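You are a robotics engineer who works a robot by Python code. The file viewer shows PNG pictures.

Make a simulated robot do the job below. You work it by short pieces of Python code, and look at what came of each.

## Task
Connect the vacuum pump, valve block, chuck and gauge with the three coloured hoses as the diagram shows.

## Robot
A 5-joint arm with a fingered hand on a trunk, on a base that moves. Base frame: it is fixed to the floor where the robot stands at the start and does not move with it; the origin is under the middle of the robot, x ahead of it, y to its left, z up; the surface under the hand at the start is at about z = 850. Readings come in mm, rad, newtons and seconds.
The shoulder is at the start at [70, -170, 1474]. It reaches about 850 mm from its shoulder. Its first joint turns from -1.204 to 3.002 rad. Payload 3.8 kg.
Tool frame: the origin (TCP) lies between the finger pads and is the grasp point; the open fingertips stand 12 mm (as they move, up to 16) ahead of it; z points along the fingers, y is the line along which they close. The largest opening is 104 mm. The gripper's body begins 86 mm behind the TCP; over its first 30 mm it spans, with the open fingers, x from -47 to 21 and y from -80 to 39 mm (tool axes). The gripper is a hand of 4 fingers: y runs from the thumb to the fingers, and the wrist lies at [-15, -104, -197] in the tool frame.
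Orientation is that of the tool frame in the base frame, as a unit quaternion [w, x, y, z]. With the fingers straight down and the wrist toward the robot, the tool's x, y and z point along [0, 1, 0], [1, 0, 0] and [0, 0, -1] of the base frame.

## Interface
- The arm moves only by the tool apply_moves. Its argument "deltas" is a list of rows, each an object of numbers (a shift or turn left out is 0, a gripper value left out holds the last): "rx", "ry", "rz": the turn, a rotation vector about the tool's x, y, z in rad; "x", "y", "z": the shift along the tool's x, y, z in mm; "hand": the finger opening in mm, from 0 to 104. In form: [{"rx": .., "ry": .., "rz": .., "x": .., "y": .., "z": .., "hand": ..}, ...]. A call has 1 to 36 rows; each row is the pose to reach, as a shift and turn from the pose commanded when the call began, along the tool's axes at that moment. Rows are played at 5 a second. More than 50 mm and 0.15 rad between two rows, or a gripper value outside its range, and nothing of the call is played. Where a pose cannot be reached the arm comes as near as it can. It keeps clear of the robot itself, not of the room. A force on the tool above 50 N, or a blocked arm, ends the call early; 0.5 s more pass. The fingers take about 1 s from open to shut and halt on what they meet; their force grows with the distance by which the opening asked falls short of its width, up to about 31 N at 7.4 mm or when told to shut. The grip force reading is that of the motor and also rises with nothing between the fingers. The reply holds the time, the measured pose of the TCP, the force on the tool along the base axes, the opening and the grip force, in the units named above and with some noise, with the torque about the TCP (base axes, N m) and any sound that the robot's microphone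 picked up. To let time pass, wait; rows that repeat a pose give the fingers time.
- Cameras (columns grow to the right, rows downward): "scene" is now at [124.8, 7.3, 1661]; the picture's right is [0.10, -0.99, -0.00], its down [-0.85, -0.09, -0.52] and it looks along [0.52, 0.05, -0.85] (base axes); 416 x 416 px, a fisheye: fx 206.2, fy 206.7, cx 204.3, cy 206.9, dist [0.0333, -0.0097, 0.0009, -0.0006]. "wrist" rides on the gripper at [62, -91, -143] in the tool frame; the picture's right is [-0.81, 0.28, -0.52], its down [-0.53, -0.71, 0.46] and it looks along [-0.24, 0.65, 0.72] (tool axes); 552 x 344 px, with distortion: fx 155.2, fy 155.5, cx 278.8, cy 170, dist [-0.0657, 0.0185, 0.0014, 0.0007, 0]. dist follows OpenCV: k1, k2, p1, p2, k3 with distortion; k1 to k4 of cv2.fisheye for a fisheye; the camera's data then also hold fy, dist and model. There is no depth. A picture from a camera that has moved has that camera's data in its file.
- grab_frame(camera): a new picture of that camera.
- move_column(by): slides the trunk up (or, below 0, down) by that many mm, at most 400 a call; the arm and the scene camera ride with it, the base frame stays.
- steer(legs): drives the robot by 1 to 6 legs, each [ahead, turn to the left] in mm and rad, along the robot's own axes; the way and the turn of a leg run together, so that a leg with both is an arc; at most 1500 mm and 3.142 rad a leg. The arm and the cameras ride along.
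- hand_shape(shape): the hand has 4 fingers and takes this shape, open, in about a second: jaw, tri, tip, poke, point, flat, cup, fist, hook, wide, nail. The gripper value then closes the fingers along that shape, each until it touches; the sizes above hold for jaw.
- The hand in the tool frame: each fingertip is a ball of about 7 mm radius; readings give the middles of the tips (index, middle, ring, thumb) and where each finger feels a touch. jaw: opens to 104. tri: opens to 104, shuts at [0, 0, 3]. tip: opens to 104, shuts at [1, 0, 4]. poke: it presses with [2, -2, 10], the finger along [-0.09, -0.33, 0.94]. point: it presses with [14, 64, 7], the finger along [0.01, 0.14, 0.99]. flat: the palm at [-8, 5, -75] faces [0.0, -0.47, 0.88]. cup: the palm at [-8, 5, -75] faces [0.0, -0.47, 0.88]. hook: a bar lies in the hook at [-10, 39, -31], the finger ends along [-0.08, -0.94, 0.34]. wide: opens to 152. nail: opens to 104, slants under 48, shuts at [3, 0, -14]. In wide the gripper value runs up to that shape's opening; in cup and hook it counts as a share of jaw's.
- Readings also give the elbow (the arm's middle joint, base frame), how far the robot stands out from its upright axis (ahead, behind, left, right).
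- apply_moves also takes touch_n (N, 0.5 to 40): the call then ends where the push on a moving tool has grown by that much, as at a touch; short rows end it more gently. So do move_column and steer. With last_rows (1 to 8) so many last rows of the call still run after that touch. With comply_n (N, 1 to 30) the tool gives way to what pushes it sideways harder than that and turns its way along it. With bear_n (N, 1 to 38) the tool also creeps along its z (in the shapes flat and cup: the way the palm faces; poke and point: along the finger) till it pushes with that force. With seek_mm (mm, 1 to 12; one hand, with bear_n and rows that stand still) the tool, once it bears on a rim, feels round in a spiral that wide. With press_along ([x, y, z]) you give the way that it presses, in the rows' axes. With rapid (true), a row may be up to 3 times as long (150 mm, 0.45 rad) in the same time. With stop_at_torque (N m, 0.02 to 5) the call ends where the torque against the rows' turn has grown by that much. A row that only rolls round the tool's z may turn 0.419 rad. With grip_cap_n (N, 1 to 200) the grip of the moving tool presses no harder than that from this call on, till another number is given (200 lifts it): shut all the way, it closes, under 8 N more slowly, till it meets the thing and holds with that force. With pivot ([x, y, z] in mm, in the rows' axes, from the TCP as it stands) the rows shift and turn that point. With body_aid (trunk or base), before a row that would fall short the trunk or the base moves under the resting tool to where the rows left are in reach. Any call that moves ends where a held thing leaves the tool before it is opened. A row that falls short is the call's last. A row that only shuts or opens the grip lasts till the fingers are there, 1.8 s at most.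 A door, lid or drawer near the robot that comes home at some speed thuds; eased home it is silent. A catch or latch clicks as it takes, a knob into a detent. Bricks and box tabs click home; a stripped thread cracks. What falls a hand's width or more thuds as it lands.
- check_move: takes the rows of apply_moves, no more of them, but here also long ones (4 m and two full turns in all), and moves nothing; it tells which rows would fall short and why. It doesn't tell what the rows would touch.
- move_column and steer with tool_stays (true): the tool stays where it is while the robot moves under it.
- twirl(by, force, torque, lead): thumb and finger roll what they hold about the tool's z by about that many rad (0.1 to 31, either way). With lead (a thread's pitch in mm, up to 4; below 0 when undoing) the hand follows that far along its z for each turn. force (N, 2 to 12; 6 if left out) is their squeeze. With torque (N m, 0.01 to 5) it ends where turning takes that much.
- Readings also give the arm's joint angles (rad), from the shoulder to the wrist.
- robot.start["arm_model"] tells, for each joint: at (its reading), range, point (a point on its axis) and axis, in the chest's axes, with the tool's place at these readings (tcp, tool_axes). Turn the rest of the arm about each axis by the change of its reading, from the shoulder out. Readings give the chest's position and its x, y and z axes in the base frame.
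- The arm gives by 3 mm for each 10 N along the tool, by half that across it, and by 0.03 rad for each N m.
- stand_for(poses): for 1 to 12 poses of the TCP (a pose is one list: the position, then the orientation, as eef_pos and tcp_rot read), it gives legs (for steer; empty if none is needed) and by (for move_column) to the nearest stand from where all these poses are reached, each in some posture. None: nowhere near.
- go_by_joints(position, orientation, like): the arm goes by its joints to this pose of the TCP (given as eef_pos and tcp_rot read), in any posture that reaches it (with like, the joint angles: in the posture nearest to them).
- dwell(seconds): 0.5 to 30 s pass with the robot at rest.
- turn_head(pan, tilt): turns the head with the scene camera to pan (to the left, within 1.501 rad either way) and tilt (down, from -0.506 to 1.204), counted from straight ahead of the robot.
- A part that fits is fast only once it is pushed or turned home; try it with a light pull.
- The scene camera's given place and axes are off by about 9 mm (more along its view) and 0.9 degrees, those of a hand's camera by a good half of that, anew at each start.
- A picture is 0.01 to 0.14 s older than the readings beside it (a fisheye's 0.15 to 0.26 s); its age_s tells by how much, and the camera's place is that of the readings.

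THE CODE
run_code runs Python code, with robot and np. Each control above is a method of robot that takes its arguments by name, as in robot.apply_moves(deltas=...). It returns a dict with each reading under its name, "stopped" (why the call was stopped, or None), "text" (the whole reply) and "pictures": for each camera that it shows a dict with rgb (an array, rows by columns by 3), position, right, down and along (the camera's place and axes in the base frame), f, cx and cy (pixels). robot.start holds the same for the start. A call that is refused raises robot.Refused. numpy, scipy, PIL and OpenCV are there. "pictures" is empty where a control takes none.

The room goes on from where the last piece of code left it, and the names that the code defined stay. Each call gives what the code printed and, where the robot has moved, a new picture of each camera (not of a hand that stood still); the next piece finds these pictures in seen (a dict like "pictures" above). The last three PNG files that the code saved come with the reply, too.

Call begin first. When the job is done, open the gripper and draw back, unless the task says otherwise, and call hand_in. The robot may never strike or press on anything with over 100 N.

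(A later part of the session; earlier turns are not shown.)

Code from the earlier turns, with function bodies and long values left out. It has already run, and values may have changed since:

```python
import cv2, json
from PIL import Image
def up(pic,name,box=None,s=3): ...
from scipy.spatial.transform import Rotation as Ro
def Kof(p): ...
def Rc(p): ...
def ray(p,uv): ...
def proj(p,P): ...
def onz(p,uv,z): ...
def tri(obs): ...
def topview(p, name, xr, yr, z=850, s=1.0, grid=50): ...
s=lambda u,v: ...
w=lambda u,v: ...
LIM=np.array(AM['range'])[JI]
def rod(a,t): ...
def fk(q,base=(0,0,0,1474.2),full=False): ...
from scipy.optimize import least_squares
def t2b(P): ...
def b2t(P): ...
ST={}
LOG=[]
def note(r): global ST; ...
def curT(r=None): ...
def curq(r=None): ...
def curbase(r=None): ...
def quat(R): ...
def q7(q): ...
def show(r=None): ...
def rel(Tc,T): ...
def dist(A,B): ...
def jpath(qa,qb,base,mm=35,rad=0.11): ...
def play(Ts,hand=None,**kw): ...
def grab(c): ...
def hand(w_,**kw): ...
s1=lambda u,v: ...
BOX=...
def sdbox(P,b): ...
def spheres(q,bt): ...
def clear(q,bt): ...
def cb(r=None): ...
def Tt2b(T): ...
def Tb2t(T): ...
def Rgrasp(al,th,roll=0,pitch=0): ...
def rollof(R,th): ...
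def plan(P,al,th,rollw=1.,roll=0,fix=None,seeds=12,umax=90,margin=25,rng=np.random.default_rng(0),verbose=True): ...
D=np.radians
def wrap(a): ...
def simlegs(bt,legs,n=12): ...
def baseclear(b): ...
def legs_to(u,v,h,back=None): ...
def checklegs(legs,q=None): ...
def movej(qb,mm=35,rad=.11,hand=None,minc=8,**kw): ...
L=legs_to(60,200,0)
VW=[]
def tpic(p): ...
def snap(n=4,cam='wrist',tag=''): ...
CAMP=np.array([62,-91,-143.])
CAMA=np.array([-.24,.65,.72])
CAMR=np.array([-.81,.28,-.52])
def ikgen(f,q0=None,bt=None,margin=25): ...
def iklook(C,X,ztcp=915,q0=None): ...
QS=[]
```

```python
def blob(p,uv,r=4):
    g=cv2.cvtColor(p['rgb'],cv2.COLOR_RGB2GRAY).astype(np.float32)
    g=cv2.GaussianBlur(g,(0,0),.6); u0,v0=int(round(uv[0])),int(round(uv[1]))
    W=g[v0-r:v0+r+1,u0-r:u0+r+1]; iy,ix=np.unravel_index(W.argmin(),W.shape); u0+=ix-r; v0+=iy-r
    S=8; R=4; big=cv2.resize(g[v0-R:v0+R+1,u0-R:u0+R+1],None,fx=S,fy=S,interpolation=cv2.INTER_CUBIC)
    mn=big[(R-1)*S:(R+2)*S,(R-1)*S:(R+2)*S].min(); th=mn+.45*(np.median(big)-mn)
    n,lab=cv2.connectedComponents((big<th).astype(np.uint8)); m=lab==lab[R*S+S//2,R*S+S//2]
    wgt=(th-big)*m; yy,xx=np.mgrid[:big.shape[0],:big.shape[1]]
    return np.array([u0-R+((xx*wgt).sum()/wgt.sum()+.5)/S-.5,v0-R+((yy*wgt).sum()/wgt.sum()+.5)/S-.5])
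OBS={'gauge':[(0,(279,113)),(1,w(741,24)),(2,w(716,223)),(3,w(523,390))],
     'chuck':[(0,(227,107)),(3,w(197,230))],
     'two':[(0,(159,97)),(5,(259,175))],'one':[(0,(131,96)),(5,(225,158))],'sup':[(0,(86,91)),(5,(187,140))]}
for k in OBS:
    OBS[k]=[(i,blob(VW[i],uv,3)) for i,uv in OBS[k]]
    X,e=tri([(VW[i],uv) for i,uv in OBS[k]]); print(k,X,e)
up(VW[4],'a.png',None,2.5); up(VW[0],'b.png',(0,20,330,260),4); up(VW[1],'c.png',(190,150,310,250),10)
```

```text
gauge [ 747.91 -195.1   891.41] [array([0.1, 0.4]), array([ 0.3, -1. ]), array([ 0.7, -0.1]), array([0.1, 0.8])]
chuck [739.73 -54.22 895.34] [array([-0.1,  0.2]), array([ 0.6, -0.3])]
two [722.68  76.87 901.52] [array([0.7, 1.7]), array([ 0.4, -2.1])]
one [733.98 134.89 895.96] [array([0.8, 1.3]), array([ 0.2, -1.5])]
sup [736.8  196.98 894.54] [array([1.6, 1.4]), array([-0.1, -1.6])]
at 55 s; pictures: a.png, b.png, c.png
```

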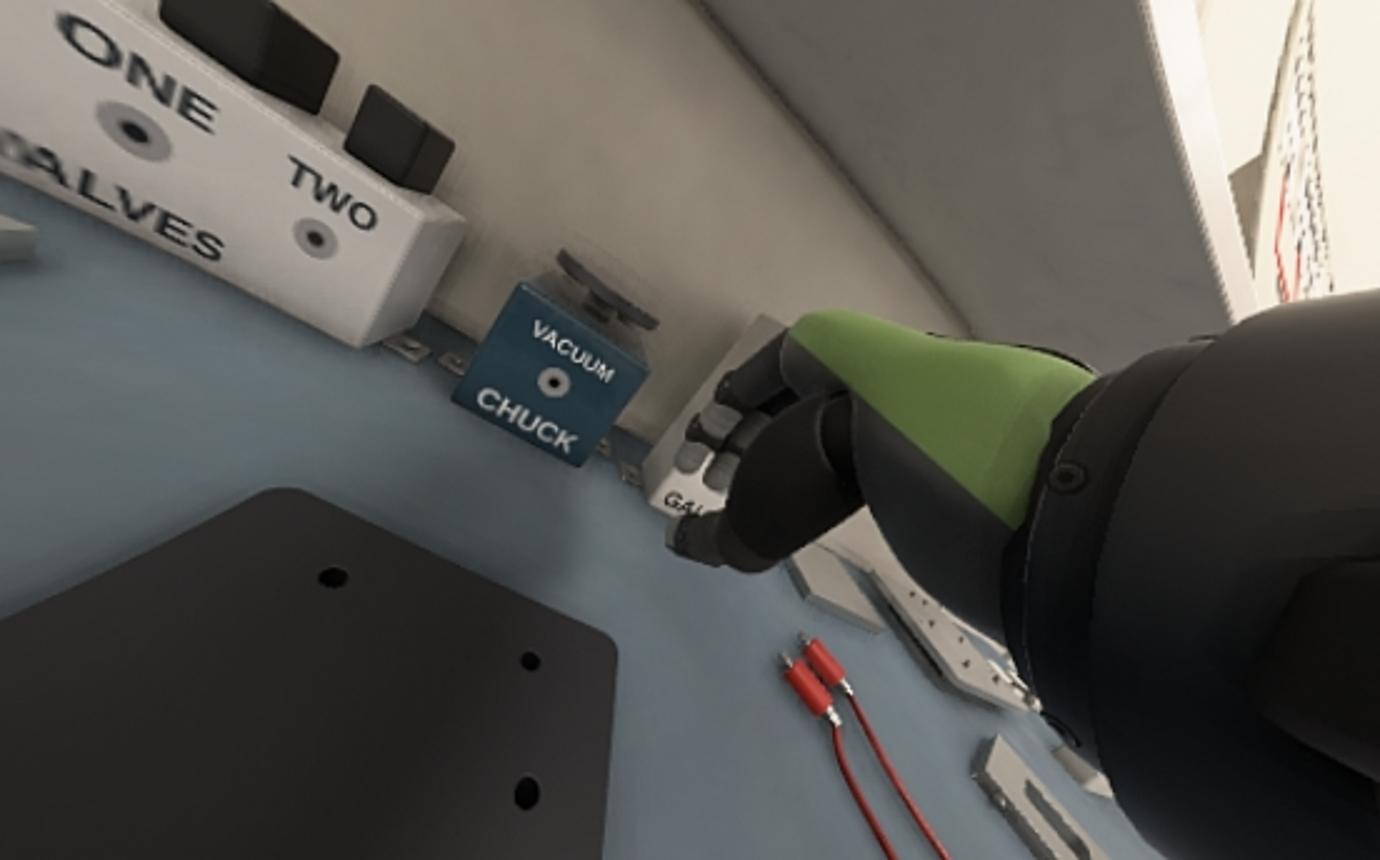

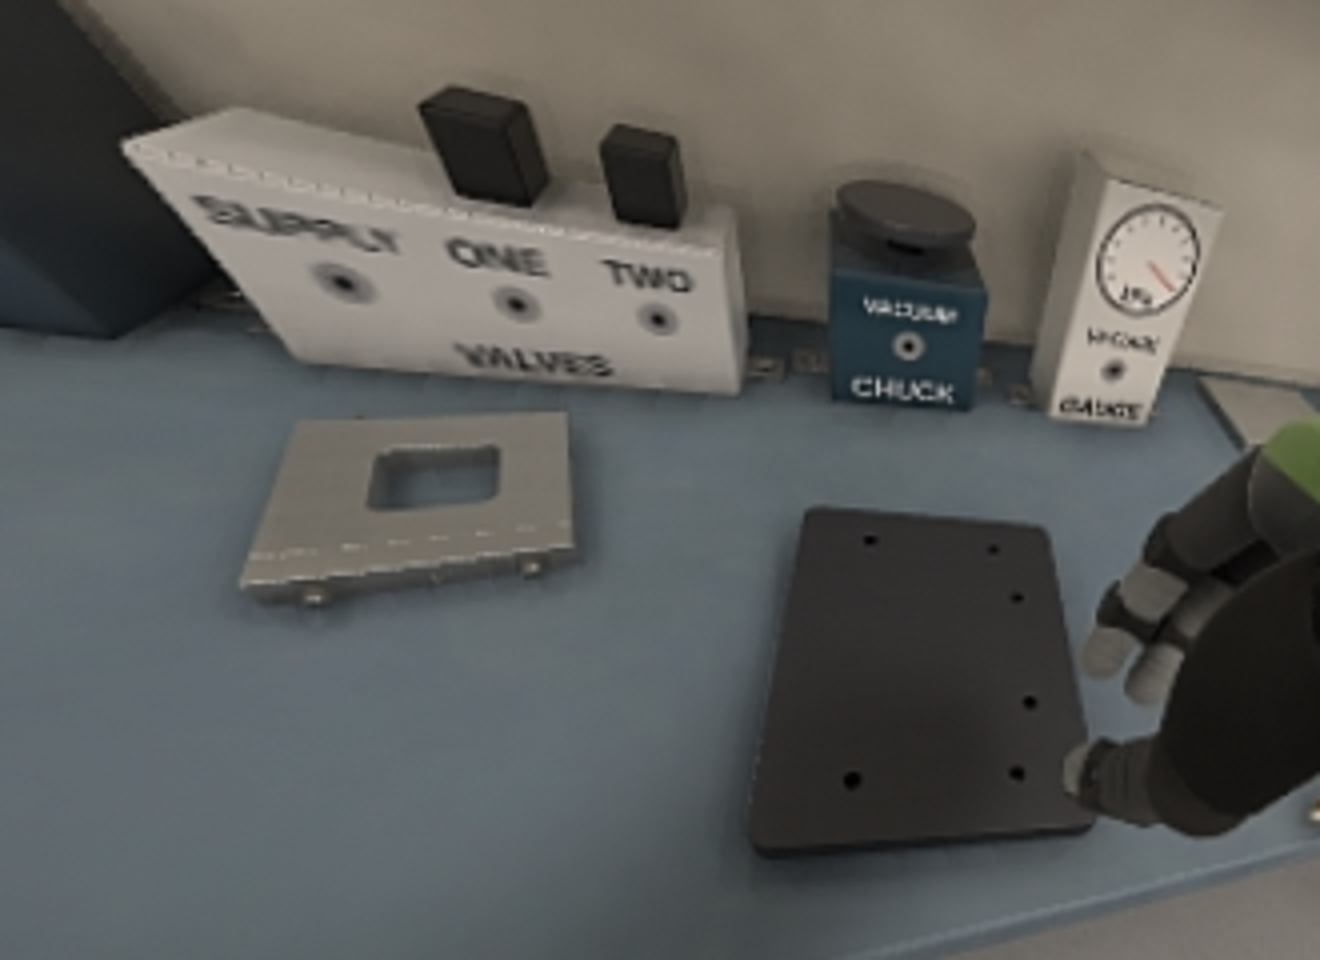

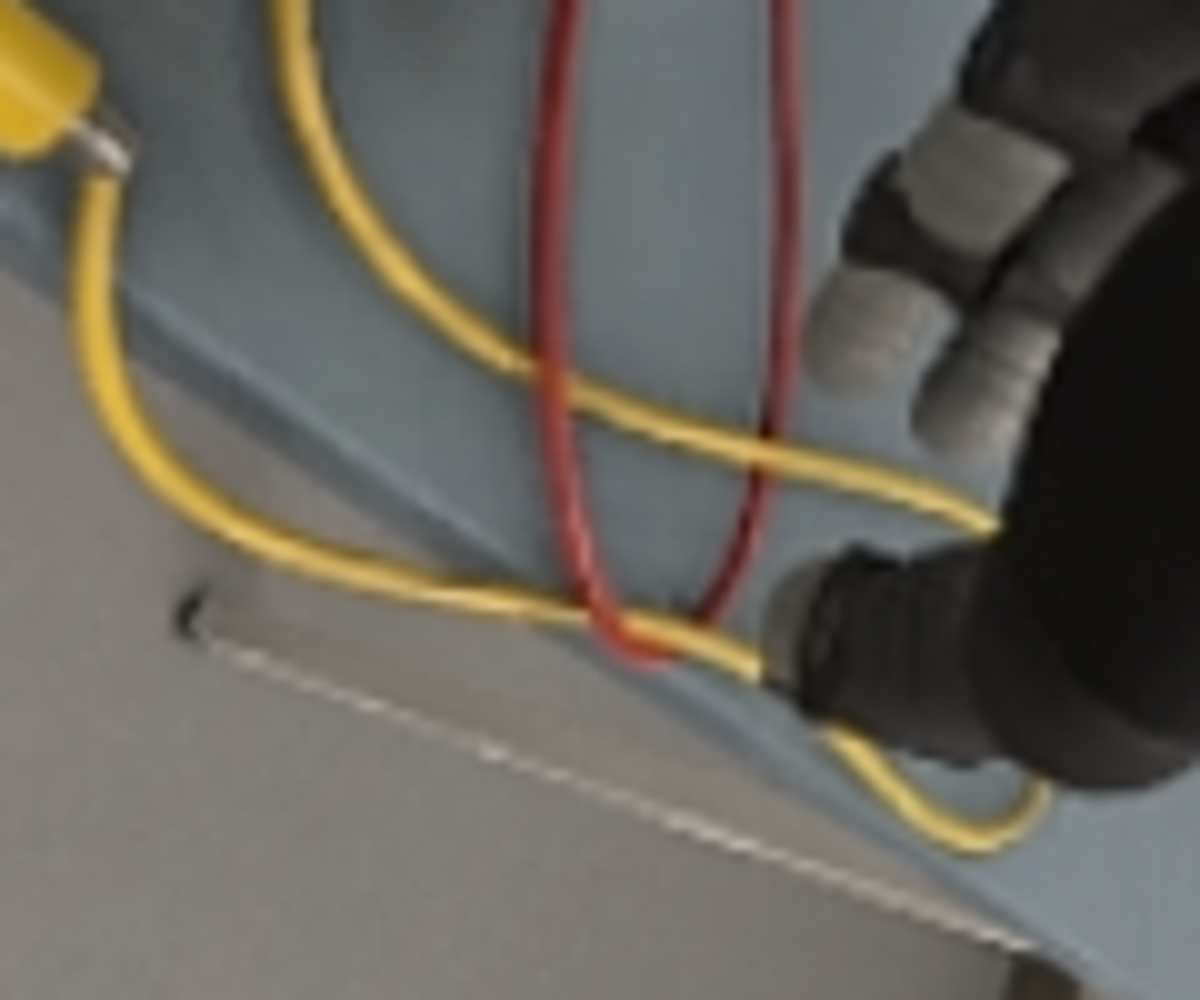

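```python
b4=lambda u,v:(u/4-.375,20+v/4-.375)
def addobs(k,i,uv,r=3): OBS.setdefault(k,[]).append((i,blob(VW[i],uv,r)))
addobs('one',4,w(135,131));addobs('two',4,w(316,238));addobs('chuck',4,w(553,382))
addobs('h1',0,b4(870,540));addobs('h2',0,b4(993,549));addobs('h3',0,b4(1017,597))
addobs('h1',4,w(332,577));addobs('h2',4,w(530,661));addobs('h3',4,w(526,793))
addobs('h1',5,(328,289));addobs('h2',5,(369,305))
CAL=np.zeros(6)
def corr(p,cal=None):
    cal=CAL if cal is None else cal
    if p.get('cam','wrist')!='wrist': return p
    o=dict(p); R=Rc(p); R2=R@Ro.from_rotvec(cal[3:]/100).as_matrix()
    o['position']=p['position']+R@cal[:3]; o['right'],o['down'],o['along']=R2.T; return o
PTS={}
def bundle(verbose=True):
    global CAL
    ks=list(OBS); X0=[tri([(corr(VW[i]),uv) for i,uv in OBS[k]])[0] for k in ks]
    def res(x):
        cs={i:corr(VW[i],x[:6]) for k in ks for i,_ in OBS[k]}; r=[x[:3]/4*.3,x[3:6]/.7*.3]
        for j,k in enumerate(ks):
            for i,uv in OBS[k]: r.append(proj(cs[i],x[6+3*j:9+3*j])-uv)
        return np.concatenate(r)
    o=least_squares(res,np.r_[CAL,np.ravel(X0)],loss='soft_l1',f_scale=.6); CAL=o.x[:6]
    C=np.linalg.inv(o.jac.T@o.jac)*.3**2
    print('CAL',CAL,'sd',np.sqrt(np.diag(C))[:6],'rms',np.sqrt(np.mean(o.fun[6:]**2)))
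    for j,k in enumerate(ks):
        PTS[k]=o.x[6+3*j:9+3*j]
        if verbose: print(k,PTS[k],[(i,np.round(proj(corr(VW[i]),PTS[k])-uv,1).tolist()) for i,uv in OBS[k]])
bundle()
for v in VW:
    Ti=np.linalg.inv(v['T']); print(Ti[:3,:3]@v['position']+Ti[:3,3],(Ti[:3,:3]@Rc(v)).ravel()*100)
```

```text
CAL [-1.01  3.39  4.68  1.08  1.4  -0.41] sd [1.21 1.3  1.44 0.38 0.25 0.24] rms 0.5281932688781781
gauge [ 744.49 -197.79  893.46] [(0, [-0.1, 0.5]), (1, [0.5, -0.1]), (2, [0.2, 0.5]), (3, [-0.7, -0.0])]
chuck [742.43 -59.81 893.19] [(0, [0.1, 0.1]), (3, [0.2, -0.5]), (4, [-0.6, 0.8])]
two [738.63  70.83 894.29] [(0, [2.8, 0.1]), (5, [-0.0, -0.8]), (4, [-0.3, 0.1])]
one [735.5  129.83 894.29] [(0, [-0.1, -0.3]), (5, [0.3, -0.4]), (4, [-0.2, 0.5])]
sup [733.58 189.33 893.58] [(0, [0.0, 0.0]), (5, [-0.0, -0.0])]
h1 [600.47 -33.67 862.95] [(0, [-0.0, 0.1]), (4, [-0.1, 0.2]), (5, [0.1, -0.4])]
h2 [595.87 -94.89 862.13] [(0, [0.5, 0.1]), (4, [-0.2, 0.2]), (5, [0.1, -0.5])]
h3 [560.59 -99.54 864.3 ] [(0, [0.1, -0.0]), (4, [-0.0, -0.0])]
[  61.45  -91.89 -143.78] [-81.09 -53.15 -24.5   27.4  -71.47  64.35 -51.71  45.47  72.51]
[  60.63  -91.34 -143.06] [-80.91 -53.4  -24.53  27.62 -71.41  64.33 -51.87  45.27  72.53]
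[  61.49  -93.92 -143.47] [-80.94 -53.33 -24.58  27.26 -71.2   64.72 -52.02  45.68  72.16]
[  60.52  -93.09 -143.29] [-80.99 -53.35 -24.4   27.56 -71.31  64.46 -51.78  45.48  72.46]
[  60.52  -92.67 -145.78] [-81.09 -53.31 -24.14  27.53 -71.15  64.66 -51.64  45.79  72.37]
[  60.7   -93.52 -142.14] [-81.11 -53.16 -24.42  27.37 -71.38  64.47 -51.7   45.6   72.44]
at 55 s; pictures: none, as the robot has not moved
```

```python
OBS['two'][0]=(0,blob(VW[0],b4(657,319),2)); bundle()
def colmask(rgb,col):
    f=rgb.astype(np.float32); R,G,B=f[...,0],f[...,1],f[...,2]; s_=R+G+B+30
    if col=='red': m=(R-(G+B)/2)/s_/.36
    elif col=='yellow': m=np.minimum((R+G)/2-B,3*(R-B)-.5*G)/s_/.33
    else: m=(B-(R+G)/2-.22*G)/s_/.26
    return np.clip(m,0,1)
ANG=np.linspace(0,2*np.pi,24,endpoint=False)
def cylpts(c,d,a,b,r):
    d=d/np.linalg.norm(d); e1=np.cross(d,[.1,.2,1]); e1/=np.linalg.norm(e1); e2=np.cross(d,e1)
    ring=r*(np.outer(np.cos(ANG),e1)+np.outer(np.sin(ANG),e2)); return np.r_[c+a*d+ring,c+b*d+ring]
def hull(uv): return uv[cv2.convexHull(uv.astype(np.float32),returnPoints=False).ravel()]
def sdpoly(H,G):
    E=np.roll(H,-1,0)-H; Ln=np.linalg.norm(E,axis=1); k=Ln>1e-6; N=np.c_[E[k,1],-E[k,0]]/Ln[k,None]
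    N*=np.sign(((H[k]-H.mean(0))*N).sum(1))[:,None]
    return (G@N.T-(H[k]*N).sum(1)).max(1)
def dirv(al,pi=0): return np.array([np.cos(al)*np.cos(pi),np.sin(al)*np.cos(pi),np.sin(pi)])
PL=dict(L=30.,r=8.)
def fitplug(views,col,c0,al0,free=False,zfix=None,pitch=False):
    ps=[corr(v) for v in views]; x=np.r_[c0,al0*50,PL['L'],PL['r'],0]; xi=x.copy()
    for soft in [3,1.5,.7]:
        data=[]
        for p in ps:
            uv=proj(p,cylpts(x[:3],dirv(x[3]/50),-x[4]/2,x[4]/2,x[5])); H=hull(uv); lo=np.maximum(uv.min(0)-12,0).astype(int); hi=np.minimum(uv.max(0)+12,[p['rgb'].shape[1]-1,p['rgb'].shape[0]-1]).astype(int)
            yy,xx=np.mgrid[lo[1]:hi[1],lo[0]:hi[0]]; G=np.c_[xx.ravel(),yy.ravel()]; G=G[sdpoly(H,G)<2+2*soft]
            m=colmask(p['rgb'],col)
            if soft>1: m=cv2.GaussianBlur(m,(0,0),soft*.6)
            data.append((G,m[G[:,1],G[:,0]]))
        def res(x):
            r=[]
            for p,(G,m) in zip(ps,data):
                H=hull(proj(p,cylpts(x[:3],dirv(x[3]/50,x[6]/50),-x[4]/2,x[4]/2,x[5]))); r.append(1/(1+np.exp(sdpoly(H,G)/(soft*.5)))-m)
            r.append((x[4:6]-xi[4:6])*(.01 if free and soft<2 else 30)); r.append([x[6]*(.01 if pitch else 30)])
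            r.append([(x[2]-zfix)*30 if zfix else 0]); return np.concatenate(r)
        o=least_squares(res,x,diff_step=None,loss='soft_l1',f_scale=.3); x=o.x
    return dict(c=x[:3],al=x[3]/50,L=x[4],r=x[5],pitch=x[6]/50,rms=float(np.sqrt(np.mean(o.fun**2))))
def crop(p,ctr,half=35,S=8,polys=(),marks=()):
    u0,v0=int(ctr[0])-half,int(ctr[1])-half
    M=np.array([[1/S,0,u0+.5/S-.5],[0,1/S,v0+.5/S-.5]]); im=cv2.warpAffine(p['rgb'],M,(2*half*S,2*half*S),flags=cv2.INTER_CUBIC|cv2.WARP_INVERSE_MAP)
    f=lambda uv:((np.array(uv)-[u0,v0]+.5)*S-.5)
    for H in polys: cv2.polylines(im,[f(H).round().astype(np.int32)],True,(0,255,0),1)
    for m in marks: cv2.drawMarker(im,tuple(int(a) for a in f(m).round()),(0,255,255),0,9,1)
    return im
def plugcrop(v,F,half=30,S=6):
    p=corr(v); d=dirv(F['al'],F['pitch'])
    return crop(p,proj(p,F['c']),half,S,[hull(proj(p,cylpts(F['c'],d,-F['L']/2,F['L']/2,F['r']))),hull(proj(p,cylpts(F['c'],d,F['L']/2,F['L']/2+PL.get('pin',10),PL.get('pr',3))))])
FP={}; rows=[]
for n,col,obs,al in [('redA','red',[(2,w(591,403)),(3,w(603,622)),(4,w(808,686)),(1,w(673,197))],25),('redB','red',[(2,w(636,421)),(3,w(651,594)),(4,w(824,661)),(1,w(703,218))],25),('yelA','yellow',[(1,w(517,314)),(2,w(170,652))],85)]:
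    X,e=tri([(corr(VW[i]),uv) for i,uv in obs]); F=fitplug([VW[i] for i,_ in obs],col,X,D(al),free=True,pitch=True); FP[n]=F
    print(n,X,F,np.degrees([F['al'],F['pitch']])); r_=[plugcrop(VW[i],F) for i,_ in obs]; rows.append(np.hstack(r_+[r_[0]*0]*(4-len(r_))))
Image.fromarray(np.vstack(rows)).save('a.png')
```

```text
CAL [-1.38  3.16  3.74  0.89  1.42 -0.56] sd [1.16 1.27 1.36 0.36 0.24 0.22] rms 0.3209691744341165
gauge [ 744.64 -197.43  892.89] [(0, [-0.1, 0.5]), (1, [0.5, -0.0]), (2, [0.2, 0.4]), (3, [-0.6, -0.0])]
chuck [741.95 -59.18 892.79] [(0, [0.1, 0.1]), (3, [0.3, -0.6]), (4, [-0.8, 0.7])]
two [737.01  70.71 893.91] [(0, [0.2, -0.2]), (5, [0.1, -0.5]), (4, [-0.3, 0.3])]
one [735.02 130.43 893.88] [(0, [0.1, -0.3]), (5, [0.2, -0.4]), (4, [-0.2, 0.4])]
sup [731.45 189.32 893.88] [(0, [0.0, 0.1]), (5, [-0.0, -0.1])]
h1 [599.34 -33.16 863.27] [(0, [0.1, 0.1]), (4, [-0.1, 0.2]), (5, [0.1, -0.4])]
h2 [594.6  -94.16 862.65] [(0, [0.5, 0.2]), (4, [-0.2, 0.2]), (5, [0.1, -0.5])]
h3 [559.32 -98.66 865.15] [(0, [0.1, -0.0]), (4, [-0.0, -0.0])]
redA [ 628.42 -255.45  857.98] {'c': array([ 627.32, -254.13,  859.25]), 'al': np.float64(0.9563906705734866), 'L': np.float64(24.332417887047637), 'r': np.float64(6.7562998356301165), 'pitch': np.float64(0.24876670545204874), 'rms': 0.17588985725430278} [54.8  14.25]
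redB [ 650.98 -284.72  859.62] {'c': array([ 652.17, -286.18,  857.42]), 'al': np.float64(0.6559668874714234), 'L': np.float64(24.72507144566596), 'r': np.float64(6.902850245456909), 'pitch': np.float64(0.013039627840706803), 'rms': 0.20046538190034166} [37.58  0.75]
yelA [ 473.21 -229.73  857.42] {'c': array([ 473.93, -231.65,  855.4 ]), 'al': np.float64(1.641491547494208), 'L': np.float64(24.87422727913018), 'r': np.float64(6.986381491243425), 'pitch': np.float64(-0.06666476420525476), 'rms': 0.1885454468540777} [94.05 -3.82]
at 55 s; pictures: a.png
```

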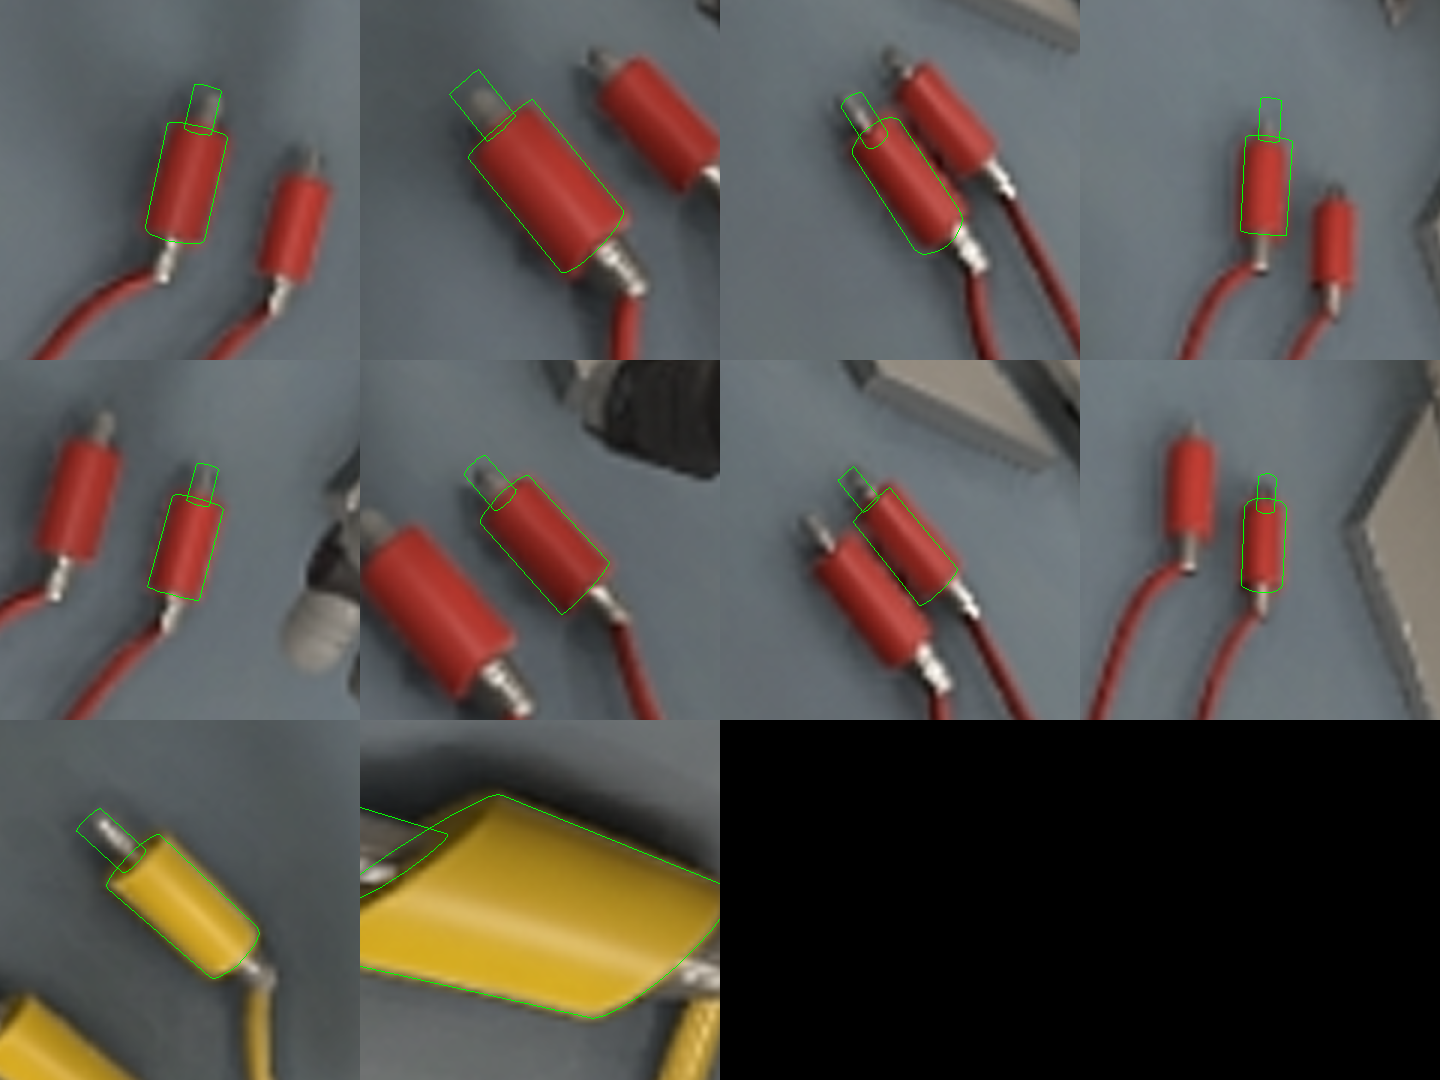

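```python
PL.update(L=25.,r=7.)
X=onz(corr(VW[1]),w(464,383),857); FP['yelB']=fitplug([VW[1]],'yellow',X,D(90),zfix=857); print(FP['yelB'],np.degrees(FP['yelB']['al']))
FP['yelA']=fitplug([VW[1]],'yellow',FP['yelA']['c'],D(90),zfix=857); print(FP['yelA'],np.degrees(FP['yelA']['al']))
def facedir(v,a,b):
    A=onz(corr(v),a,850);B=onz(corr(v),b,850); d=A-B; print(A,B,'normal az %.1f'%(np.degrees(np.arctan2(d[1],d[0]))-90),'len',np.linalg.norm(d).round(1))
facedir(VW[2],w(643,171),w(680,290)); facedir(VW[3],w(419,423),w(549,473)); facedir(VW[4],w(451,401),w(581,467)); facedir(VW[0],b4(300,362),b4(738,395)); facedir(VW[4],w(0,172),w(358,348))
print('edge'); facedir(VW[1],w(0,100),w(560,480))
print(cb())
bt=cb()
for th in [35,42]:
    print('pick'); plan(FP['yelB']['c'],FP['yelB']['al'],D(th),fix={0:bt[0],1:bt[1],2:bt[2]},seeds=4)
    BOX['inst'][0][0]=730; BOX['shelf'][0][0]=640
    print('gauge'); plan((725,-197,893),D(1.7),D(th),rollw=.1,fix={0:bt[0],1:bt[1],2:bt[2]},seeds=4)
topview(corr(VW[0]),'a.png',(380,800),(-300,300),850,2,50)
```

```text
{'c': array([ 432.6 , -233.52,  857.  ]), 'al': np.float64(1.608312454684697), 'L': np.float64(24.999314298859048), 'r': np.float64(7.000084564165985), 'pitch': np.float64(-1.0437100944884918e-06), 'rms': 0.13252294933047623} 92.1495157917586
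Traceback (most recent call last):
  File "code18", line 4, in <module>
    FP['yelA']=fitplug([VW[1]],'yellow',FP['yelA']['c'],D(90),zfix=857); print(FP['yelA'],np.degrees(FP['yelA']['al']))
               ~~~~~~~^^^^^^^^^^^^^^^^^^^^^^^^^^^^^^^^^^^^^^^^^^^^^^^^^
  File "code17", line 36, in fitplug
    o=least_squares(res,x,diff_step=None,loss='soft_l1',f_scale=.3); x=o.x
  File "code17", line 33, in res
    H=hull(proj(p,cylpts(x[:3],dirv(x[3]/50,x[6]/50),-x[4]/2,x[4]/2,x[5]))); r.append(1/(1+np.exp(sdpoly(H,G)/(soft*.5)))-m)
                                                                                                  ~~~~~~^^^^^
  File "code17", line 17, in sdpoly
    return (G@N.T-(H[k]*N).sum(1)).max(1)
           ~~~~~~~~~~~~~~~~~~~~~~~~~~~^^^
ValueError: zero-size array to reduction operation maximum which has no identity
at 55 s; pictures: none, as the robot has not moved
```

```python
def fitplug(views,col,c0,al0,free=False,zfix=None,pitch=False):
    ps=[corr(v) for v in views]; x=np.r_[c0,al0*50,PL['L'],PL['r'],0]; xi=x.copy()
    for soft in [3,1.5,.7]:
        data=[]
        for p in ps:
            uv=proj(p,cylpts(x[:3],dirv(x[3]/50),-x[4]/2,x[4]/2,x[5])); H=hull(uv); lo=np.maximum(uv.min(0)-12,0).astype(int); hi=np.minimum(uv.max(0)+12,[p['rgb'].shape[1]-1,p['rgb'].shape[0]-1]).astype(int)
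            yy,xx=np.mgrid[lo[1]:hi[1],lo[0]:hi[0]]; G=np.c_[xx.ravel(),yy.ravel()]; G=G[sdpoly(H,G)<2+2*soft]
            m=colmask(p['rgb'],col)
            if soft>1: m=cv2.GaussianBlur(m,(0,0),soft*.6)
            data.append((G,m[G[:,1],G[:,0]]))
        xs=x.copy()
        def res(dx):
            x=xs+dx; r=[]
            for p,(G,m) in zip(ps,data):
                H=hull(proj(p,cylpts(x[:3],dirv(x[3]/50,x[6]/50),-x[4]/2,x[4]/2,x[5]))); r.append(1/(1+np.exp(sdpoly(H,G)/(soft*.5)))-m)
            r.append((x[4:6]-xi[4:6])*(.01 if free and soft<2 else 30)); r.append([x[6]*(.01 if pitch else 30)])
            r.append([(x[2]-zfix)*30 if zfix else 0]); return np.concatenate(r)
        o=least_squares(res,np.zeros(7),bounds=(-15,15),max_nfev=40); x=xs+o.x
    return dict(c=x[:3],al=float(x[3]/50),L=float(x[4]),r=float(x[5]),pitch=float(x[6]/50),rms=round(float(np.sqrt(np.mean(o.fun**2))),3))
FP['yelA']=fitplug([VW[1]],'yellow',FP['yelA']['c'],D(90),zfix=857); print(FP['yelA'],np.degrees(FP['yelA']['al']))
def facedir(v,a,b):
    A=onz(corr(v),a,850);B=onz(corr(v),b,850); d=A-B; print(A,B,'normal az %.1f'%(np.degrees(np.arctan2(d[1],d[0]))-90),'len',np.linalg.norm(d).round(1))
facedir(VW[2],w(643,171),w(680,290)); facedir(VW[3],w(419,423),w(549,473)); facedir(VW[4],w(451,401),w(581,467)); facedir(VW[0],b4(300,362),b4(738,395)); facedir(VW[4],w(0,172),w(358,348))
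print('edge'); facedir(VW[1],w(0,100),w(560,480))
bt=cb(); print(bt)
BOX['inst'][0][0]=730; BOX['shelf'][0][0]=640
for th in [35,42]:
    print('pick'); plan(FP['yelB']['c'],FP['yelB']['al'],D(th),fix={0:bt[0],1:bt[1],2:bt[2]},seeds=4)
    print('gauge'); plan((725,-197,893),D(1.7),D(th),rollw=.1,fix={0:bt[0],1:bt[1],2:bt[2]},seeds=4)
_=topview(corr(VW[0]),'a.png',(380,800),(-300,300),850,2,50)
```

```text
{'c': array([ 473.07, -231.41,  857.  ]), 'al': 1.634716770870297, 'L': 24.999404361556497, 'r': 7.000214505512888, 'pitch': -1.3403954799273896e-06, 'rms': 0.126} 93.66237167012245
[ 744.9  -158.14  850.  ] [ 747.26 -236.47  850.  ] normal az 1.7 len 78.4
[ 742.38 -160.16  850.  ] [ 747.47 -238.29  850.  ] normal az 3.7 len 78.3
[742.79 -16.65 850.  ] [ 748.99 -105.4   850.  ] normal az 4.0 len 89.0
[733.28 222.59 850.  ] [739.46  37.47 850.  ] normal az 1.9 len 185.2
[738.35 156.06 850.  ] [744.4   37.67 850.  ] normal az 2.9 len 118.5
edge
[ 420.87 -128.39  850.  ] [ 427.4  -306.35  850.  ] normal az 2.1 len 178.1
[  67.05  202.86    0.   1472.3 ]
pick
  c0.2 q [-0.85  1.55  1.47  0.6   1.91] base 67 203 0 z1249 al,pit,roll [92.15 -0.    0.  ] {'table': 14, 'shelf': 244, 'inst': 242, 'wall': 361}
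gauge
  c4.2 q [ 0.66  0.45  1.51 -1.61  1.64] base 67 203 0 z1150 al,pit,roll [ 1.74  0.07 12.76] {'table': 31, 'shelf': 24, 'inst': 7, 'wall': 127}
  c114.3 q [-1.04  2.48  1.3   0.33 -1.83] base 69 203 1 z1149 al,pit,roll [ 1.63  0.55 44.52] {'table': 16, 'shelf': 19, 'inst': 11, 'wall': 131}
pick
  c0.3 q [-0.82  1.53  1.41  0.75  1.99] base 67 203 0 z1227 al,pit,roll [92.15 -0.    0.  ] {'table': 7, 'shelf': 249, 'inst': 243, 'wall': 360}
  c2520.4 q [ 2.37  1.55 -1.06 -1.09 -1.05] base 68 215 2 z1149 al,pit,roll [92.78  0.9   0.14] {'table': 8, 'shelf': 249, 'inst': 245, 'wall': 361}
gauge
  c3.6 q [ 0.58  0.46  1.58 -1.51  1.74] base 67 203 0 z1150 al,pit,roll [ 1.71  0.   12.51] {'table': 33, 'shelf': 44, 'inst': 9, 'wall': 129}
  c80.6 q [-1.01  2.47  1.4   0.16 -1.78] base 69 203 1 z1149 al,pit,roll [ 1.72  0.11 44.22] {'table': 14, 'shelf': 35, 'inst': 11, 'wall': 131}
at 55 s; pictures: a.png
```

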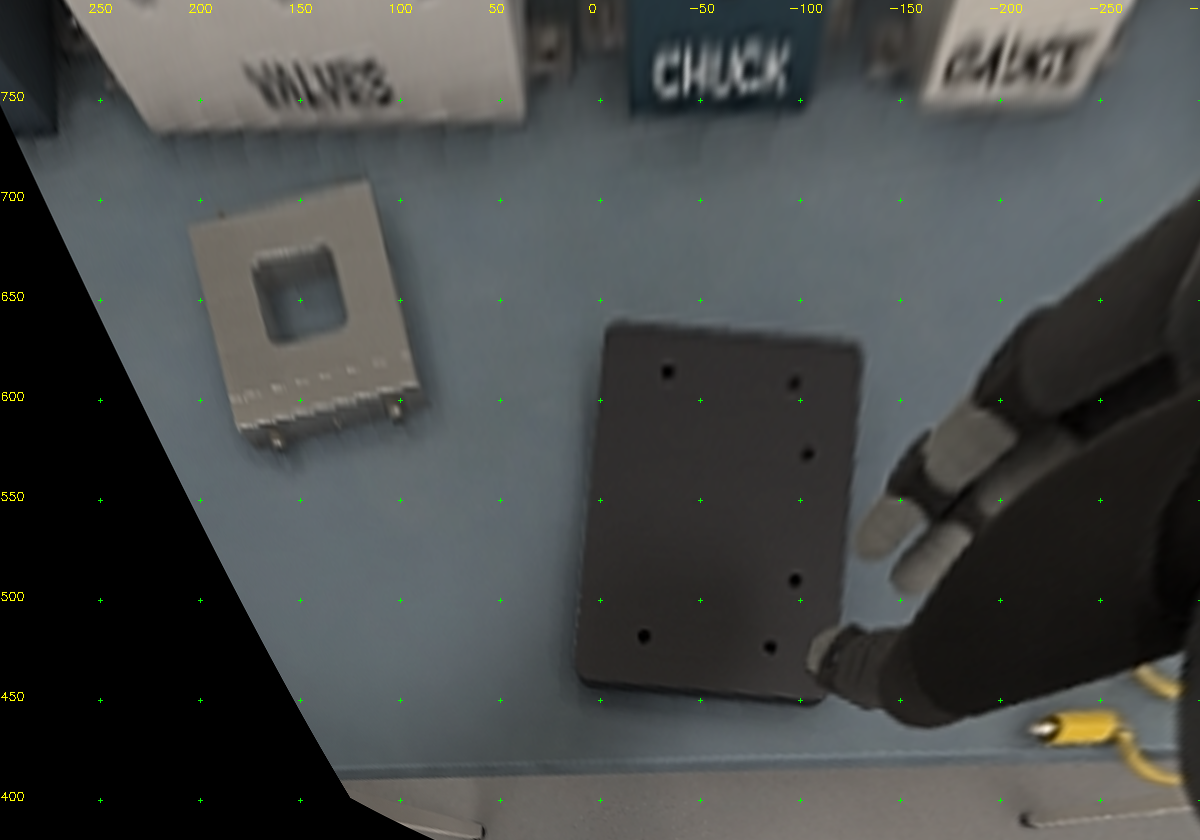

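```python
BOX['table'][0][0]=410
TH=D(36); G=np.array([0.2,-0.5,3.4])
def ptool(th=None): th=TH if th is None else th; return np.array([np.cos(th),0,np.sin(th)])
def ik5(P,d,q0,bt,g=None,pt=None):
    g=G if g is None else g; pt=ptool() if pt is None else pt
    def res(dq):
        T=fk(q0+dq,bt); return np.r_[T[:3,:3]@g+T[:3,3]-P,(T[:3,:3]@pt-d)*300]
    o=least_squares(res,np.zeros(5),method='lm'); return q0+o.x,float(np.linalg.norm(o.fun))
def ik6(P,R,q0,bt,g=None):
    g=G if g is None else g
    def res(dx):
        b=bt.copy(); b[3]+=dx[5]*300; T=fk(q0+dx[:5],b); return np.r_[T[:3,:3]@g+T[:3,3]-P,Ro.from_matrix(R.T@T[:3,:3]).as_rotvec()*300]
    o=least_squares(res,np.zeros(6),method='lm'); return q0+o.x[:5],bt[3]+o.x[5]*300,float(np.linalg.norm(o.fun))
def rep(q,bt,th=None):
    T=fk(q,bt); print('  q',q,'z %.0f'%bt[3],'G',T[:3,:3]@G+T[:3,3],'al,pit,roll',rollof(T[:3,:3],TH if th is None else th),{k:round(v) for k,v in clear(q,bt).items()})
for n in ['redA','redB']:
    FP[n]=fitplug([VW[i] for i in [1,2,3,4]],'red',FP[n]['c'],D(42),zfix=857); print(n,FP[n],np.degrees(FP[n]['al']))
bt=cb()
out=plan(FP['redA']['c'],FP['redA']['al'],TH,fix={0:bt[0],1:bt[1],2:bt[2]},seeds=5)
for h in [-15,-30,-45]:
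    print('supply, heading',h); plan((712,189,894),D(2.1),TH,rollw=.1,roll=D(8),fix={2:D(h)},seeds=3)
```

```text
redA {'c': array([ 629.2 , -256.07,  857.  ]), 'al': 0.6613497814282282, 'L': 24.998725509701632, 'r': 6.992053622280284, 'pitch': -1.8640842605203499e-06, 'rms': 0.18} 37.89255125773695
redB {'c': array([ 652.57, -286.55,  857.  ]), 'al': 0.6426061916993214, 'L': 24.999183608956358, 'r': 6.999735936921334, 'pitch': 3.378125015183887e-06, 'rms': 0.2} 36.818622673345835
  c133.6 q [-0.79  1.94  1.75 -0.42  2.99] base 72 204 1 z1147 al,pit,roll [38.24 -0.02 -1.7 ] {'table': 16, 'shelf': 130, 'inst': 99, 'wall': 208}
  c319.0 q [ 0.16  0.48  0.85 -0.05  1.27] base 69 199 1 z1425 al,pit,roll [ 36.42  -0.21 -13.02] {'table': 8, 'shelf': 156, 'inst': 98, 'wall': 212}
supply, heading -15
  c1.1 q [ 0.85  0.35  1.03 -1.19  1.35] base 90 752 -15 z1182 al,pit,roll [2.1 0.  8.7] {'table': 44, 'shelf': 39, 'inst': 20, 'wall': 140}
  c339.2 q [-1.18  2.71  1.07  0.34 -1.94] base 94 709 -14 z1148 al,pit,roll [ 2.15  0.32 29.48] {'table': 31, 'shelf': 28, 'inst': 24, 'wall': 144}
supply, heading -30
  c5.0 q [ 1.21  0.05  0.51 -1.1   1.28] base 90 742 -30 z1150 al,pit,roll [ 2.11  0.02 20.25] {'table': 36, 'shelf': 29, 'inst': 20, 'wall': 140}
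  c3387.8 q [ 0.51 -0.29  0.69  1.26 -0.72] base 97 531 -28 z1138 al,pit,roll [   3.66   -1.78 -108.42] {'table': -59, 'shelf': 190, 'inst': 55, 'wall': 175}
supply, heading -45
  c56.8 q [ 1.32 -0.32  0.27 -1.08  1.41] base 92 637 -45 z1150 al,pit,roll [ 2.13  0.21 31.24] {'table': 28, 'shelf': 26, 'inst': 22, 'wall': 142}
  c1857.3 q [ 0.03 -1.1   0.87  0.91 -0.78] base 109 359 -46 z1147 al,pit,roll [  5.04  -0.34 -55.63] {'table': 7, 'shelf': 135, 'inst': 42, 'wall': 162}
at 55 s; pictures: none, as the robot has not moved
```

```python
bt=cb()
for h in [-10,-5,5,10,20]:
    print('redA heading',h); plan(FP['redA']['c'],FP['redA']['al'],TH,fix={0:bt[0],1:bt[1],2:D(h)},seeds=3)
for n,P in [('supply',(712,189,894)),('pump',(707,328,894))]:
  for h in [0,15,30]:
    print(n,'heading',h); plan(P,D(2.1),TH,rollw=.1,roll=D(8),fix={2:D(h),3:1300},seeds=2)
```

```text
redA heading -10
  c577.6 q [ 0.32  0.3   0.75 -0.02  1.  ] base 68 196 -9 z1423 al,pit,roll [ 35.12  -0.87 -16.16] {'table': 7, 'shelf': 161, 'inst': 97, 'wall': 212}
  c927.5 q [-0.87  2.25  1.74 -0.31  3.25] base 79 204 -6 z1138 al,pit,roll [37.41 -2.31  3.09] {'table': 25, 'shelf': 112, 'inst': 103, 'wall': 211}
redA heading -5
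  c258.9 q [-0.91  2.26  1.68 -0.26 -2.96] base 69 201 -4 z1143 al,pit,roll [36.65 -1.86  5.6 ] {'table': 18, 'shelf': 105, 'inst': 94, 'wall': 202}
  c440.9 q [ 0.25  0.39  0.8  -0.03  1.13] base 69 198 -4 z1425 al,pit,roll [ 35.83  -0.49 -14.82] {'table': 7, 'shelf': 159, 'inst': 98, 'wall': 212}
redA heading 5
  c32.6 q [-0.76  1.78  1.73 -0.44  2.87] base 69 203 5 z1169 al,pit,roll [38.12  0.21 -2.5 ] {'table': 13, 'shelf': 132, 'inst': 96, 'wall': 205}
  c214.6 q [ 0.06  0.57  0.91 -0.08  1.43] base 69 200 6 z1420 al,pit,roll [ 36.91  -0.01 -10.91] {'table': 9, 'shelf': 151, 'inst': 97, 'wall': 210}
redA heading 10
  c126.1 q [-0.08  0.69  1.03 -0.15  1.64] base 69 201 11 z1403 al,pit,roll [37.32  0.15 -8.46] {'table': 10, 'shelf': 146, 'inst': 97, 'wall': 209}
redA heading 20
  c0.3 q [-0.56  1.11  1.31 -0.24  2.35] base 67 203 20 z1331 al,pit,roll [37.89 -0.    0.  ] {'table': 13, 'shelf': 125, 'inst': 94, 'wall': 202}
  c21863.1 q [ 1.25  0.89  4.62 -4.46  0.7 ] base 95 165 21 z1196 al,pit,roll [ 33.23   1.21 -43.7 ] {'table': 3, 'shelf': 64, 'inst': 145, 'wall': 265}
supply heading 0
  c0.7 q [ 0.41  0.53  1.27 -1.11  1.72] base 89 664 -0 z1300 al,pit,roll [2.1 0.  7.5] {'table': 45, 'shelf': 40, 'inst': 20, 'wall': 140}
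  c8760.9 q [ 0.32 -0.45  0.69  1.46 -1.18] base 113 219 -4 z1284 al,pit,roll [   6.84   -8.05 -113.35] {'table': -50, 'shelf': 90, 'inst': 47, 'wall': 167}
supply heading 15
  c0.9 q [ 0.35  0.65  1.25 -1.17  1.96] base 15 578 15 z1300 al,pit,roll [2.1  0.   7.55] {'table': 45, 'shelf': 40, 'inst': 20, 'wall': 140}
supply heading 30
  c50.0 q [-0.97  1.63  1.59  0.04 -2.07] base 90 425 30 z1300 al,pit,roll [ 2.1   0.08 63.65] {'table': 4, 'shelf': 38, 'inst': 19, 'wall': 139}
pump heading 0
  c0.7 q [ 0.4   0.52  1.29 -1.12  1.72] base 85 800 -0 z1300 al,pit,roll [2.1  0.   7.64] {'table': 45, 'shelf': 64, 'inst': 25, 'wall': 145}
pump heading 15
  c0.9 q [ 0.35  0.65  1.25 -1.17  1.96] base 10 717 15 z1300 al,pit,roll [2.1  0.   7.55] {'table': 45, 'shelf': 64, 'inst': 25, 'wall': 145}
  c0.9 q [ 0.46  0.65  1.06 -1.07  1.89] base -14 740 15 z1300 al,pit,roll [2.1  0.   7.53] {'table': 45, 'shelf': 65, 'inst': 26, 'wall': 146}
pump heading 30
  c50.0 q [-0.97  1.64  1.63 -0.   -2.07] base 90 552 30 z1300 al,pit,roll [ 2.1   0.08 63.69] {'table': 4, 'shelf': 41, 'inst': 24, 'wall': 144}
  c3260.8 q [ 0.38  0.24  0.21  1.88 -1.61] base 101 360 31 z1283 al,pit,roll [   1.75   -1.97 -164.47] {'table': -64, 'shelf': 201, 'inst': 36, 'wall': 156}
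at 55 s; pictures: none, as the robot has not moved
```

```python
def colto(z,**kw):
    b=cb(); m={}
    for zz in np.linspace(b[3],z,8):
        for k,v in clear(curq(),np.r_[b[:3],zz]).items(): m[k]=min(m.get(k,1e9),v)
    if min(m.values())<8: print('NOT MOVED column',m); return None
    return note(robot.move_column(by=float(z-b[3]),**kw))
def drive(legs,minc=15):
    m=checklegs(legs)
    if min(m.values())<minc: print('NOT MOVED base',m); return None
    return note(robot.steer(legs=[[float(a),float(b)] for a,b in legs]))
F=FP['redA']; bt=cb(); bt[2]=D(20)
Pg=F['c']-2*dirv(F['al'])
qg,zg,e=ik6(Pg,Rgrasp(F['al'],TH),np.array([-0.56,1.11,1.31,-0.24,2.35]),np.r_[bt[:3],1331]); bt[3]=zg; rep(qg,bt)
qp,e=ik5(Pg+[0,0,60],dirv(F['al']),qg,bt); rep(qp,bt)
qm=np.array([-0.1,0.3,1.6,-0.4,0.6]); rep(qm,cb())
note(robot.hand_shape(shape='tip')) if False else None
if movej(qm) and movej(qp,mm=30,rad=.1):
    show(); note(robot.hand_shape(shape='tip')); hand(28)
    if drive([[0,D(20)-cb()[2]]]):
        show(); colto(zg); show(); print(ST['fingertips'])
```

```text
q [-0.55  1.09  1.29 -0.22  2.33] z 1339 G [ 627.62 -257.3   857.  ] al,pit,roll [37.89 -0.    0.  ] {'table': 15, 'shelf': 125, 'inst': 98, 'wall': 205}
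  q [-0.97  1.56  1.27  0.11  3.07] z 1339 G [ 627.62 -257.3   917.  ] al,pit,roll [37.89  0.   19.9 ] {'table': 62, 'shelf': 45, 'inst': 96, 'wall': 197}
  q [-0.1  0.3  1.6 -0.4  0.6] z 1472 G [602.81 -70.94 971.57] al,pit,roll [ 60.43 -18.69 -26.98] {'table': 123, 'shelf': 64, 'inst': 113, 'wall': 225}
t 62.5 stop: None | tcp(t) [ 420.93 -407.41 1028.3 ] F(t) [-0.34 -0.11  0.7 ] M [0.01 0.02 0.  ] w 19.8 gf 0.0 | q [-0.86  1.41  1.32  0.04  2.76] base(t) [ 66.53 203.21] hd 0.0 z 1471.8
t 66.9 stop: None | tcp(t) [ 605.63 -249.21 1028.7 ] F(t) [0.48 0.59 0.5 ] M [-0.02 -0.   -0.01] w 27.3 gf 0.0 | q [-0.86  1.41  1.32  0.04  2.76] base(t) [ 65.73 201.46] hd 20.0 z 1471.4
t 69.0 stop: None | tcp(t) [ 606.31 -248.99  898.4 ] F(t) [0.83 0.39 0.2 ] M [ 0.01 -0.    0.  ] w 27.3 gf 0.1 | q [-0.86  1.4   1.32  0.04  2.76] base(t) [ 67.4  203.38] hd 20.0 z 1340.4
[[1.0, 21.0, 4.2], [-8.0, -4.0, -47.2], [-25.2, -7.5, -55.2], [-0.3, -21.6, 3.4]]
at 69 s; pictures: scene, wrist
```

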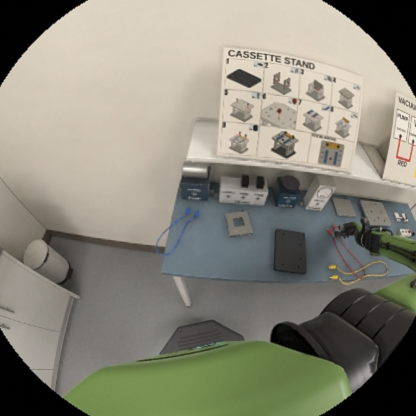

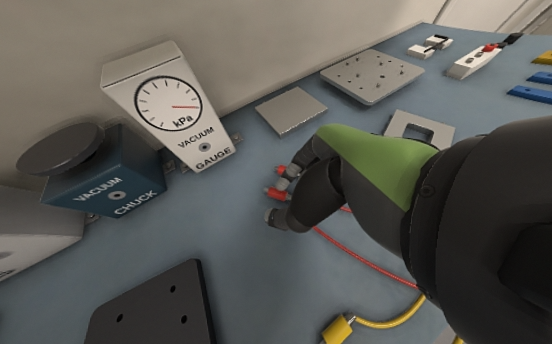

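```python
def play(Ts,hand=None,**kw):
    r=None
    for i in range(0,len(Ts),36):
        Tc=curT(); rows=[rel(Tc,T) for T in Ts[i:i+36]]
        if hand is not None:
            for w_ in rows: w_['hand']=float(hand)
        r=note(robot.apply_moves(deltas=rows,**kw))
        if r['stopped']: print('STOPPED',r['stopped']); break
        e=dist(curT(),Ts[min(i+35,len(Ts)-1)])
        if e[0]>6 or e[1]>.04: print('SHORT',e,r['text'][:300]); return None
    return r
def gpos():
    T=Tb2t(curT()); return T[:3,:3]@G+T[:3,3]
def showg():
    T=Tb2t(curT()); show(); print('   G',gpos(),'al,pit,roll',rollof(T[:3,:3],TH))
print(LOG[-5]['text'][:400])
colto(zg+50); movej(qg,mm=20,rad=.07); note(robot.dwell(seconds=.5)); showg()
v=snap(tag='hoverRA'); vi=len(VW)-1
for k in ['gauge','chuck','h1','h2','h3']:
    uv=proj(corr(v),PTS[k]); print(k,uv,blob(v,uv,3)-uv)
Image.fromarray(np.hstack([plugcrop(v,FP['redA'],40,8),plugcrop(v,FP['redB'],40,8)])).save('a.png')
```

```text
time_s: 62.5
eef_pos: [514.5, -280.1, 1028.3]
tcp_rot: [-0.208, 0.9, 0.287, 0.255]
ft_force: [-0.3, -0.2, 0.7]
moment: [0.0, 0.02, 0.0]
gripper_width: 19.8
grip_force: 0.0
shape: tri
fingertips: [[8.9, 16.8, 4.2], [-9.1, 18.2, 3.9], [-25.2, -7.5, -55.2], [0.3, -17.8, 2.2]]
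joint angles: [-0.86, 1.405, 0.0, 1.321, 0.0, 0.04, 2.761]
elbow: [190.4, -260.4, 1412.7]
out of reach, approached as far as t
t 72.0 stop: None | tcp(t) [ 626.55 -258.33  909.4 ] F(t) [0.63 0.76 1.3 ] M [-0.02 -0.03  0.01] w 27.3 gf 0.1 | q [-0.55  1.09  1.3  -0.23  2.33] base(t) [ 66.44 203.65] hd 20.0 z 1389.9
   G [ 627.94 -256.62  906.76] al,pit,roll [37.95 -0.26  0.  ]
gauge [198.83 172.38] [1.24 1.26]
chuck [ 88.16 226.44] [1.41 2.52]
Traceback (most recent call last):
  File "code23", line 21, in <module>
    uv=proj(corr(v),PTS[k]); print(k,uv,blob(v,uv,3)-uv)
                                        ~~~~^^^^^^^^
  File "code15", line 5, in blob
    W=g[v0-r:v0+r+1,u0-r:u0+r+1]; iy,ix=np.unravel_index(W.argmin(),W.shape); u0+=ix-r; v0+=iy-r
                                                         ~~~~~~~~^^
ValueError: attempt to get argmin of an empty sequence
at 72 s; pictures: scene, wrist
```

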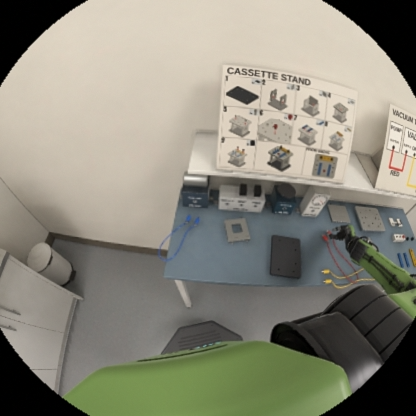

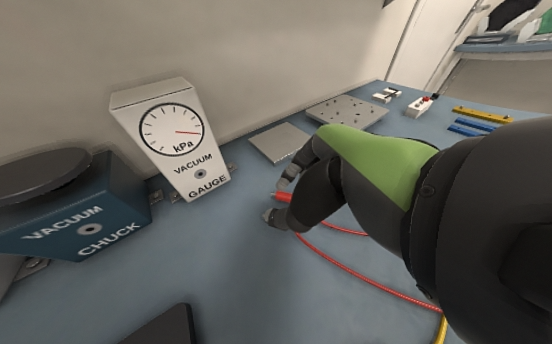

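```python
def autoobs(i,keys,r=3,maxd=4):
    p=corr(VW[i])
    for k in keys:
        uv=proj(p,PTS[k])
        if not(10<uv[0]<540 and 10<uv[1]<334): continue
        b=blob(VW[i],uv,r)
        if np.linalg.norm(b-uv)<maxd: OBS[k].append((i,b)); print('  obs',k,i,b-uv)
autoobs(vi,['gauge','chuck']); bundle()
for n in ['redA','redB']:
    FP[n]=fitplug([VW[i] for i in [1,2,3,4]],'red',FP[n]['c'],D(38),zfix=857); print(n,FP[n],np.degrees(FP[n]['al']))
def tipmarks(v,ft):
    T=v['T']; return [proj(corr(v),T[:3,:3]@np.array(f)+T[:3,3]) for f in ft]
p_=corr(v); F=FP['redA']
Image.fromarray(np.hstack([plugcrop(v,FP['redA'],40,8),crop(p_,proj(p_,F['c']),40,8,marks=tipmarks(v,[ST['fingertips'][0],ST['fingertips'][3]]))])).save('a.png')
```

```text
obs gauge 6 [1.24 1.26]
  obs chuck 6 [1.41 2.52]
CAL [-2.25  0.91  1.22  0.19  1.35 -0.81] sd [0.86 1.05 1.02 0.29 0.21 0.19] rms 0.3762352625852869
gauge [ 743.83 -195.95  892.3 ] [(0, [0.0, 0.7]), (1, [0.8, -0.2]), (2, [0.2, 0.6]), (3, [-0.4, 0.5]), (6, [-0.4, -0.0])]
chuck [738.74 -57.77 893.62] [(0, [0.5, 0.4]), (3, [-0.1, -0.6]), (4, [-0.4, 0.9]), (6, [0.0, -0.6])]
two [735.2   72.47 894.34] [(0, [0.3, -0.1]), (5, [0.1, -0.5]), (4, [-0.2, 0.2])]
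one [733.72 132.33 894.13] [(0, [0.2, -0.1]), (5, [0.1, -0.5]), (4, [-0.2, 0.3])]
sup [730.6  191.49 894.04] [(0, [0.1, 0.2]), (5, [-0.0, -0.3])]
h1 [596.71 -30.92 865.29] [(0, [-0.0, 0.4]), (4, [-0.1, 0.2]), (5, [0.1, -0.7])]
h2 [591.6  -91.33 865.07] [(0, [0.4, 0.4]), (4, [-0.2, 0.2]), (5, [0.2, -0.8])]
h3 [556.53 -95.54 868.16] [(0, [-0.2, 0.1]), (4, [0.1, 0.0])]
redA {'c': array([ 627.79, -254.28,  857.01]), 'al': 0.6623816113390546, 'L': 24.99948367033283, 'r': 6.994343936016155, 'pitch': -4.167988980645991e-06, 'rms': 0.195} 37.95167075680266
redB {'c': array([ 651.03, -284.88,  857.  ]), 'al': 0.6475324463515237, 'L': 24.9996303732892, 'r': 7.001355166836599, 'pitch': 2.0486889604213974e-06, 'rms': 0.212} 37.10087627372371
at 72 s; pictures: a.png
```

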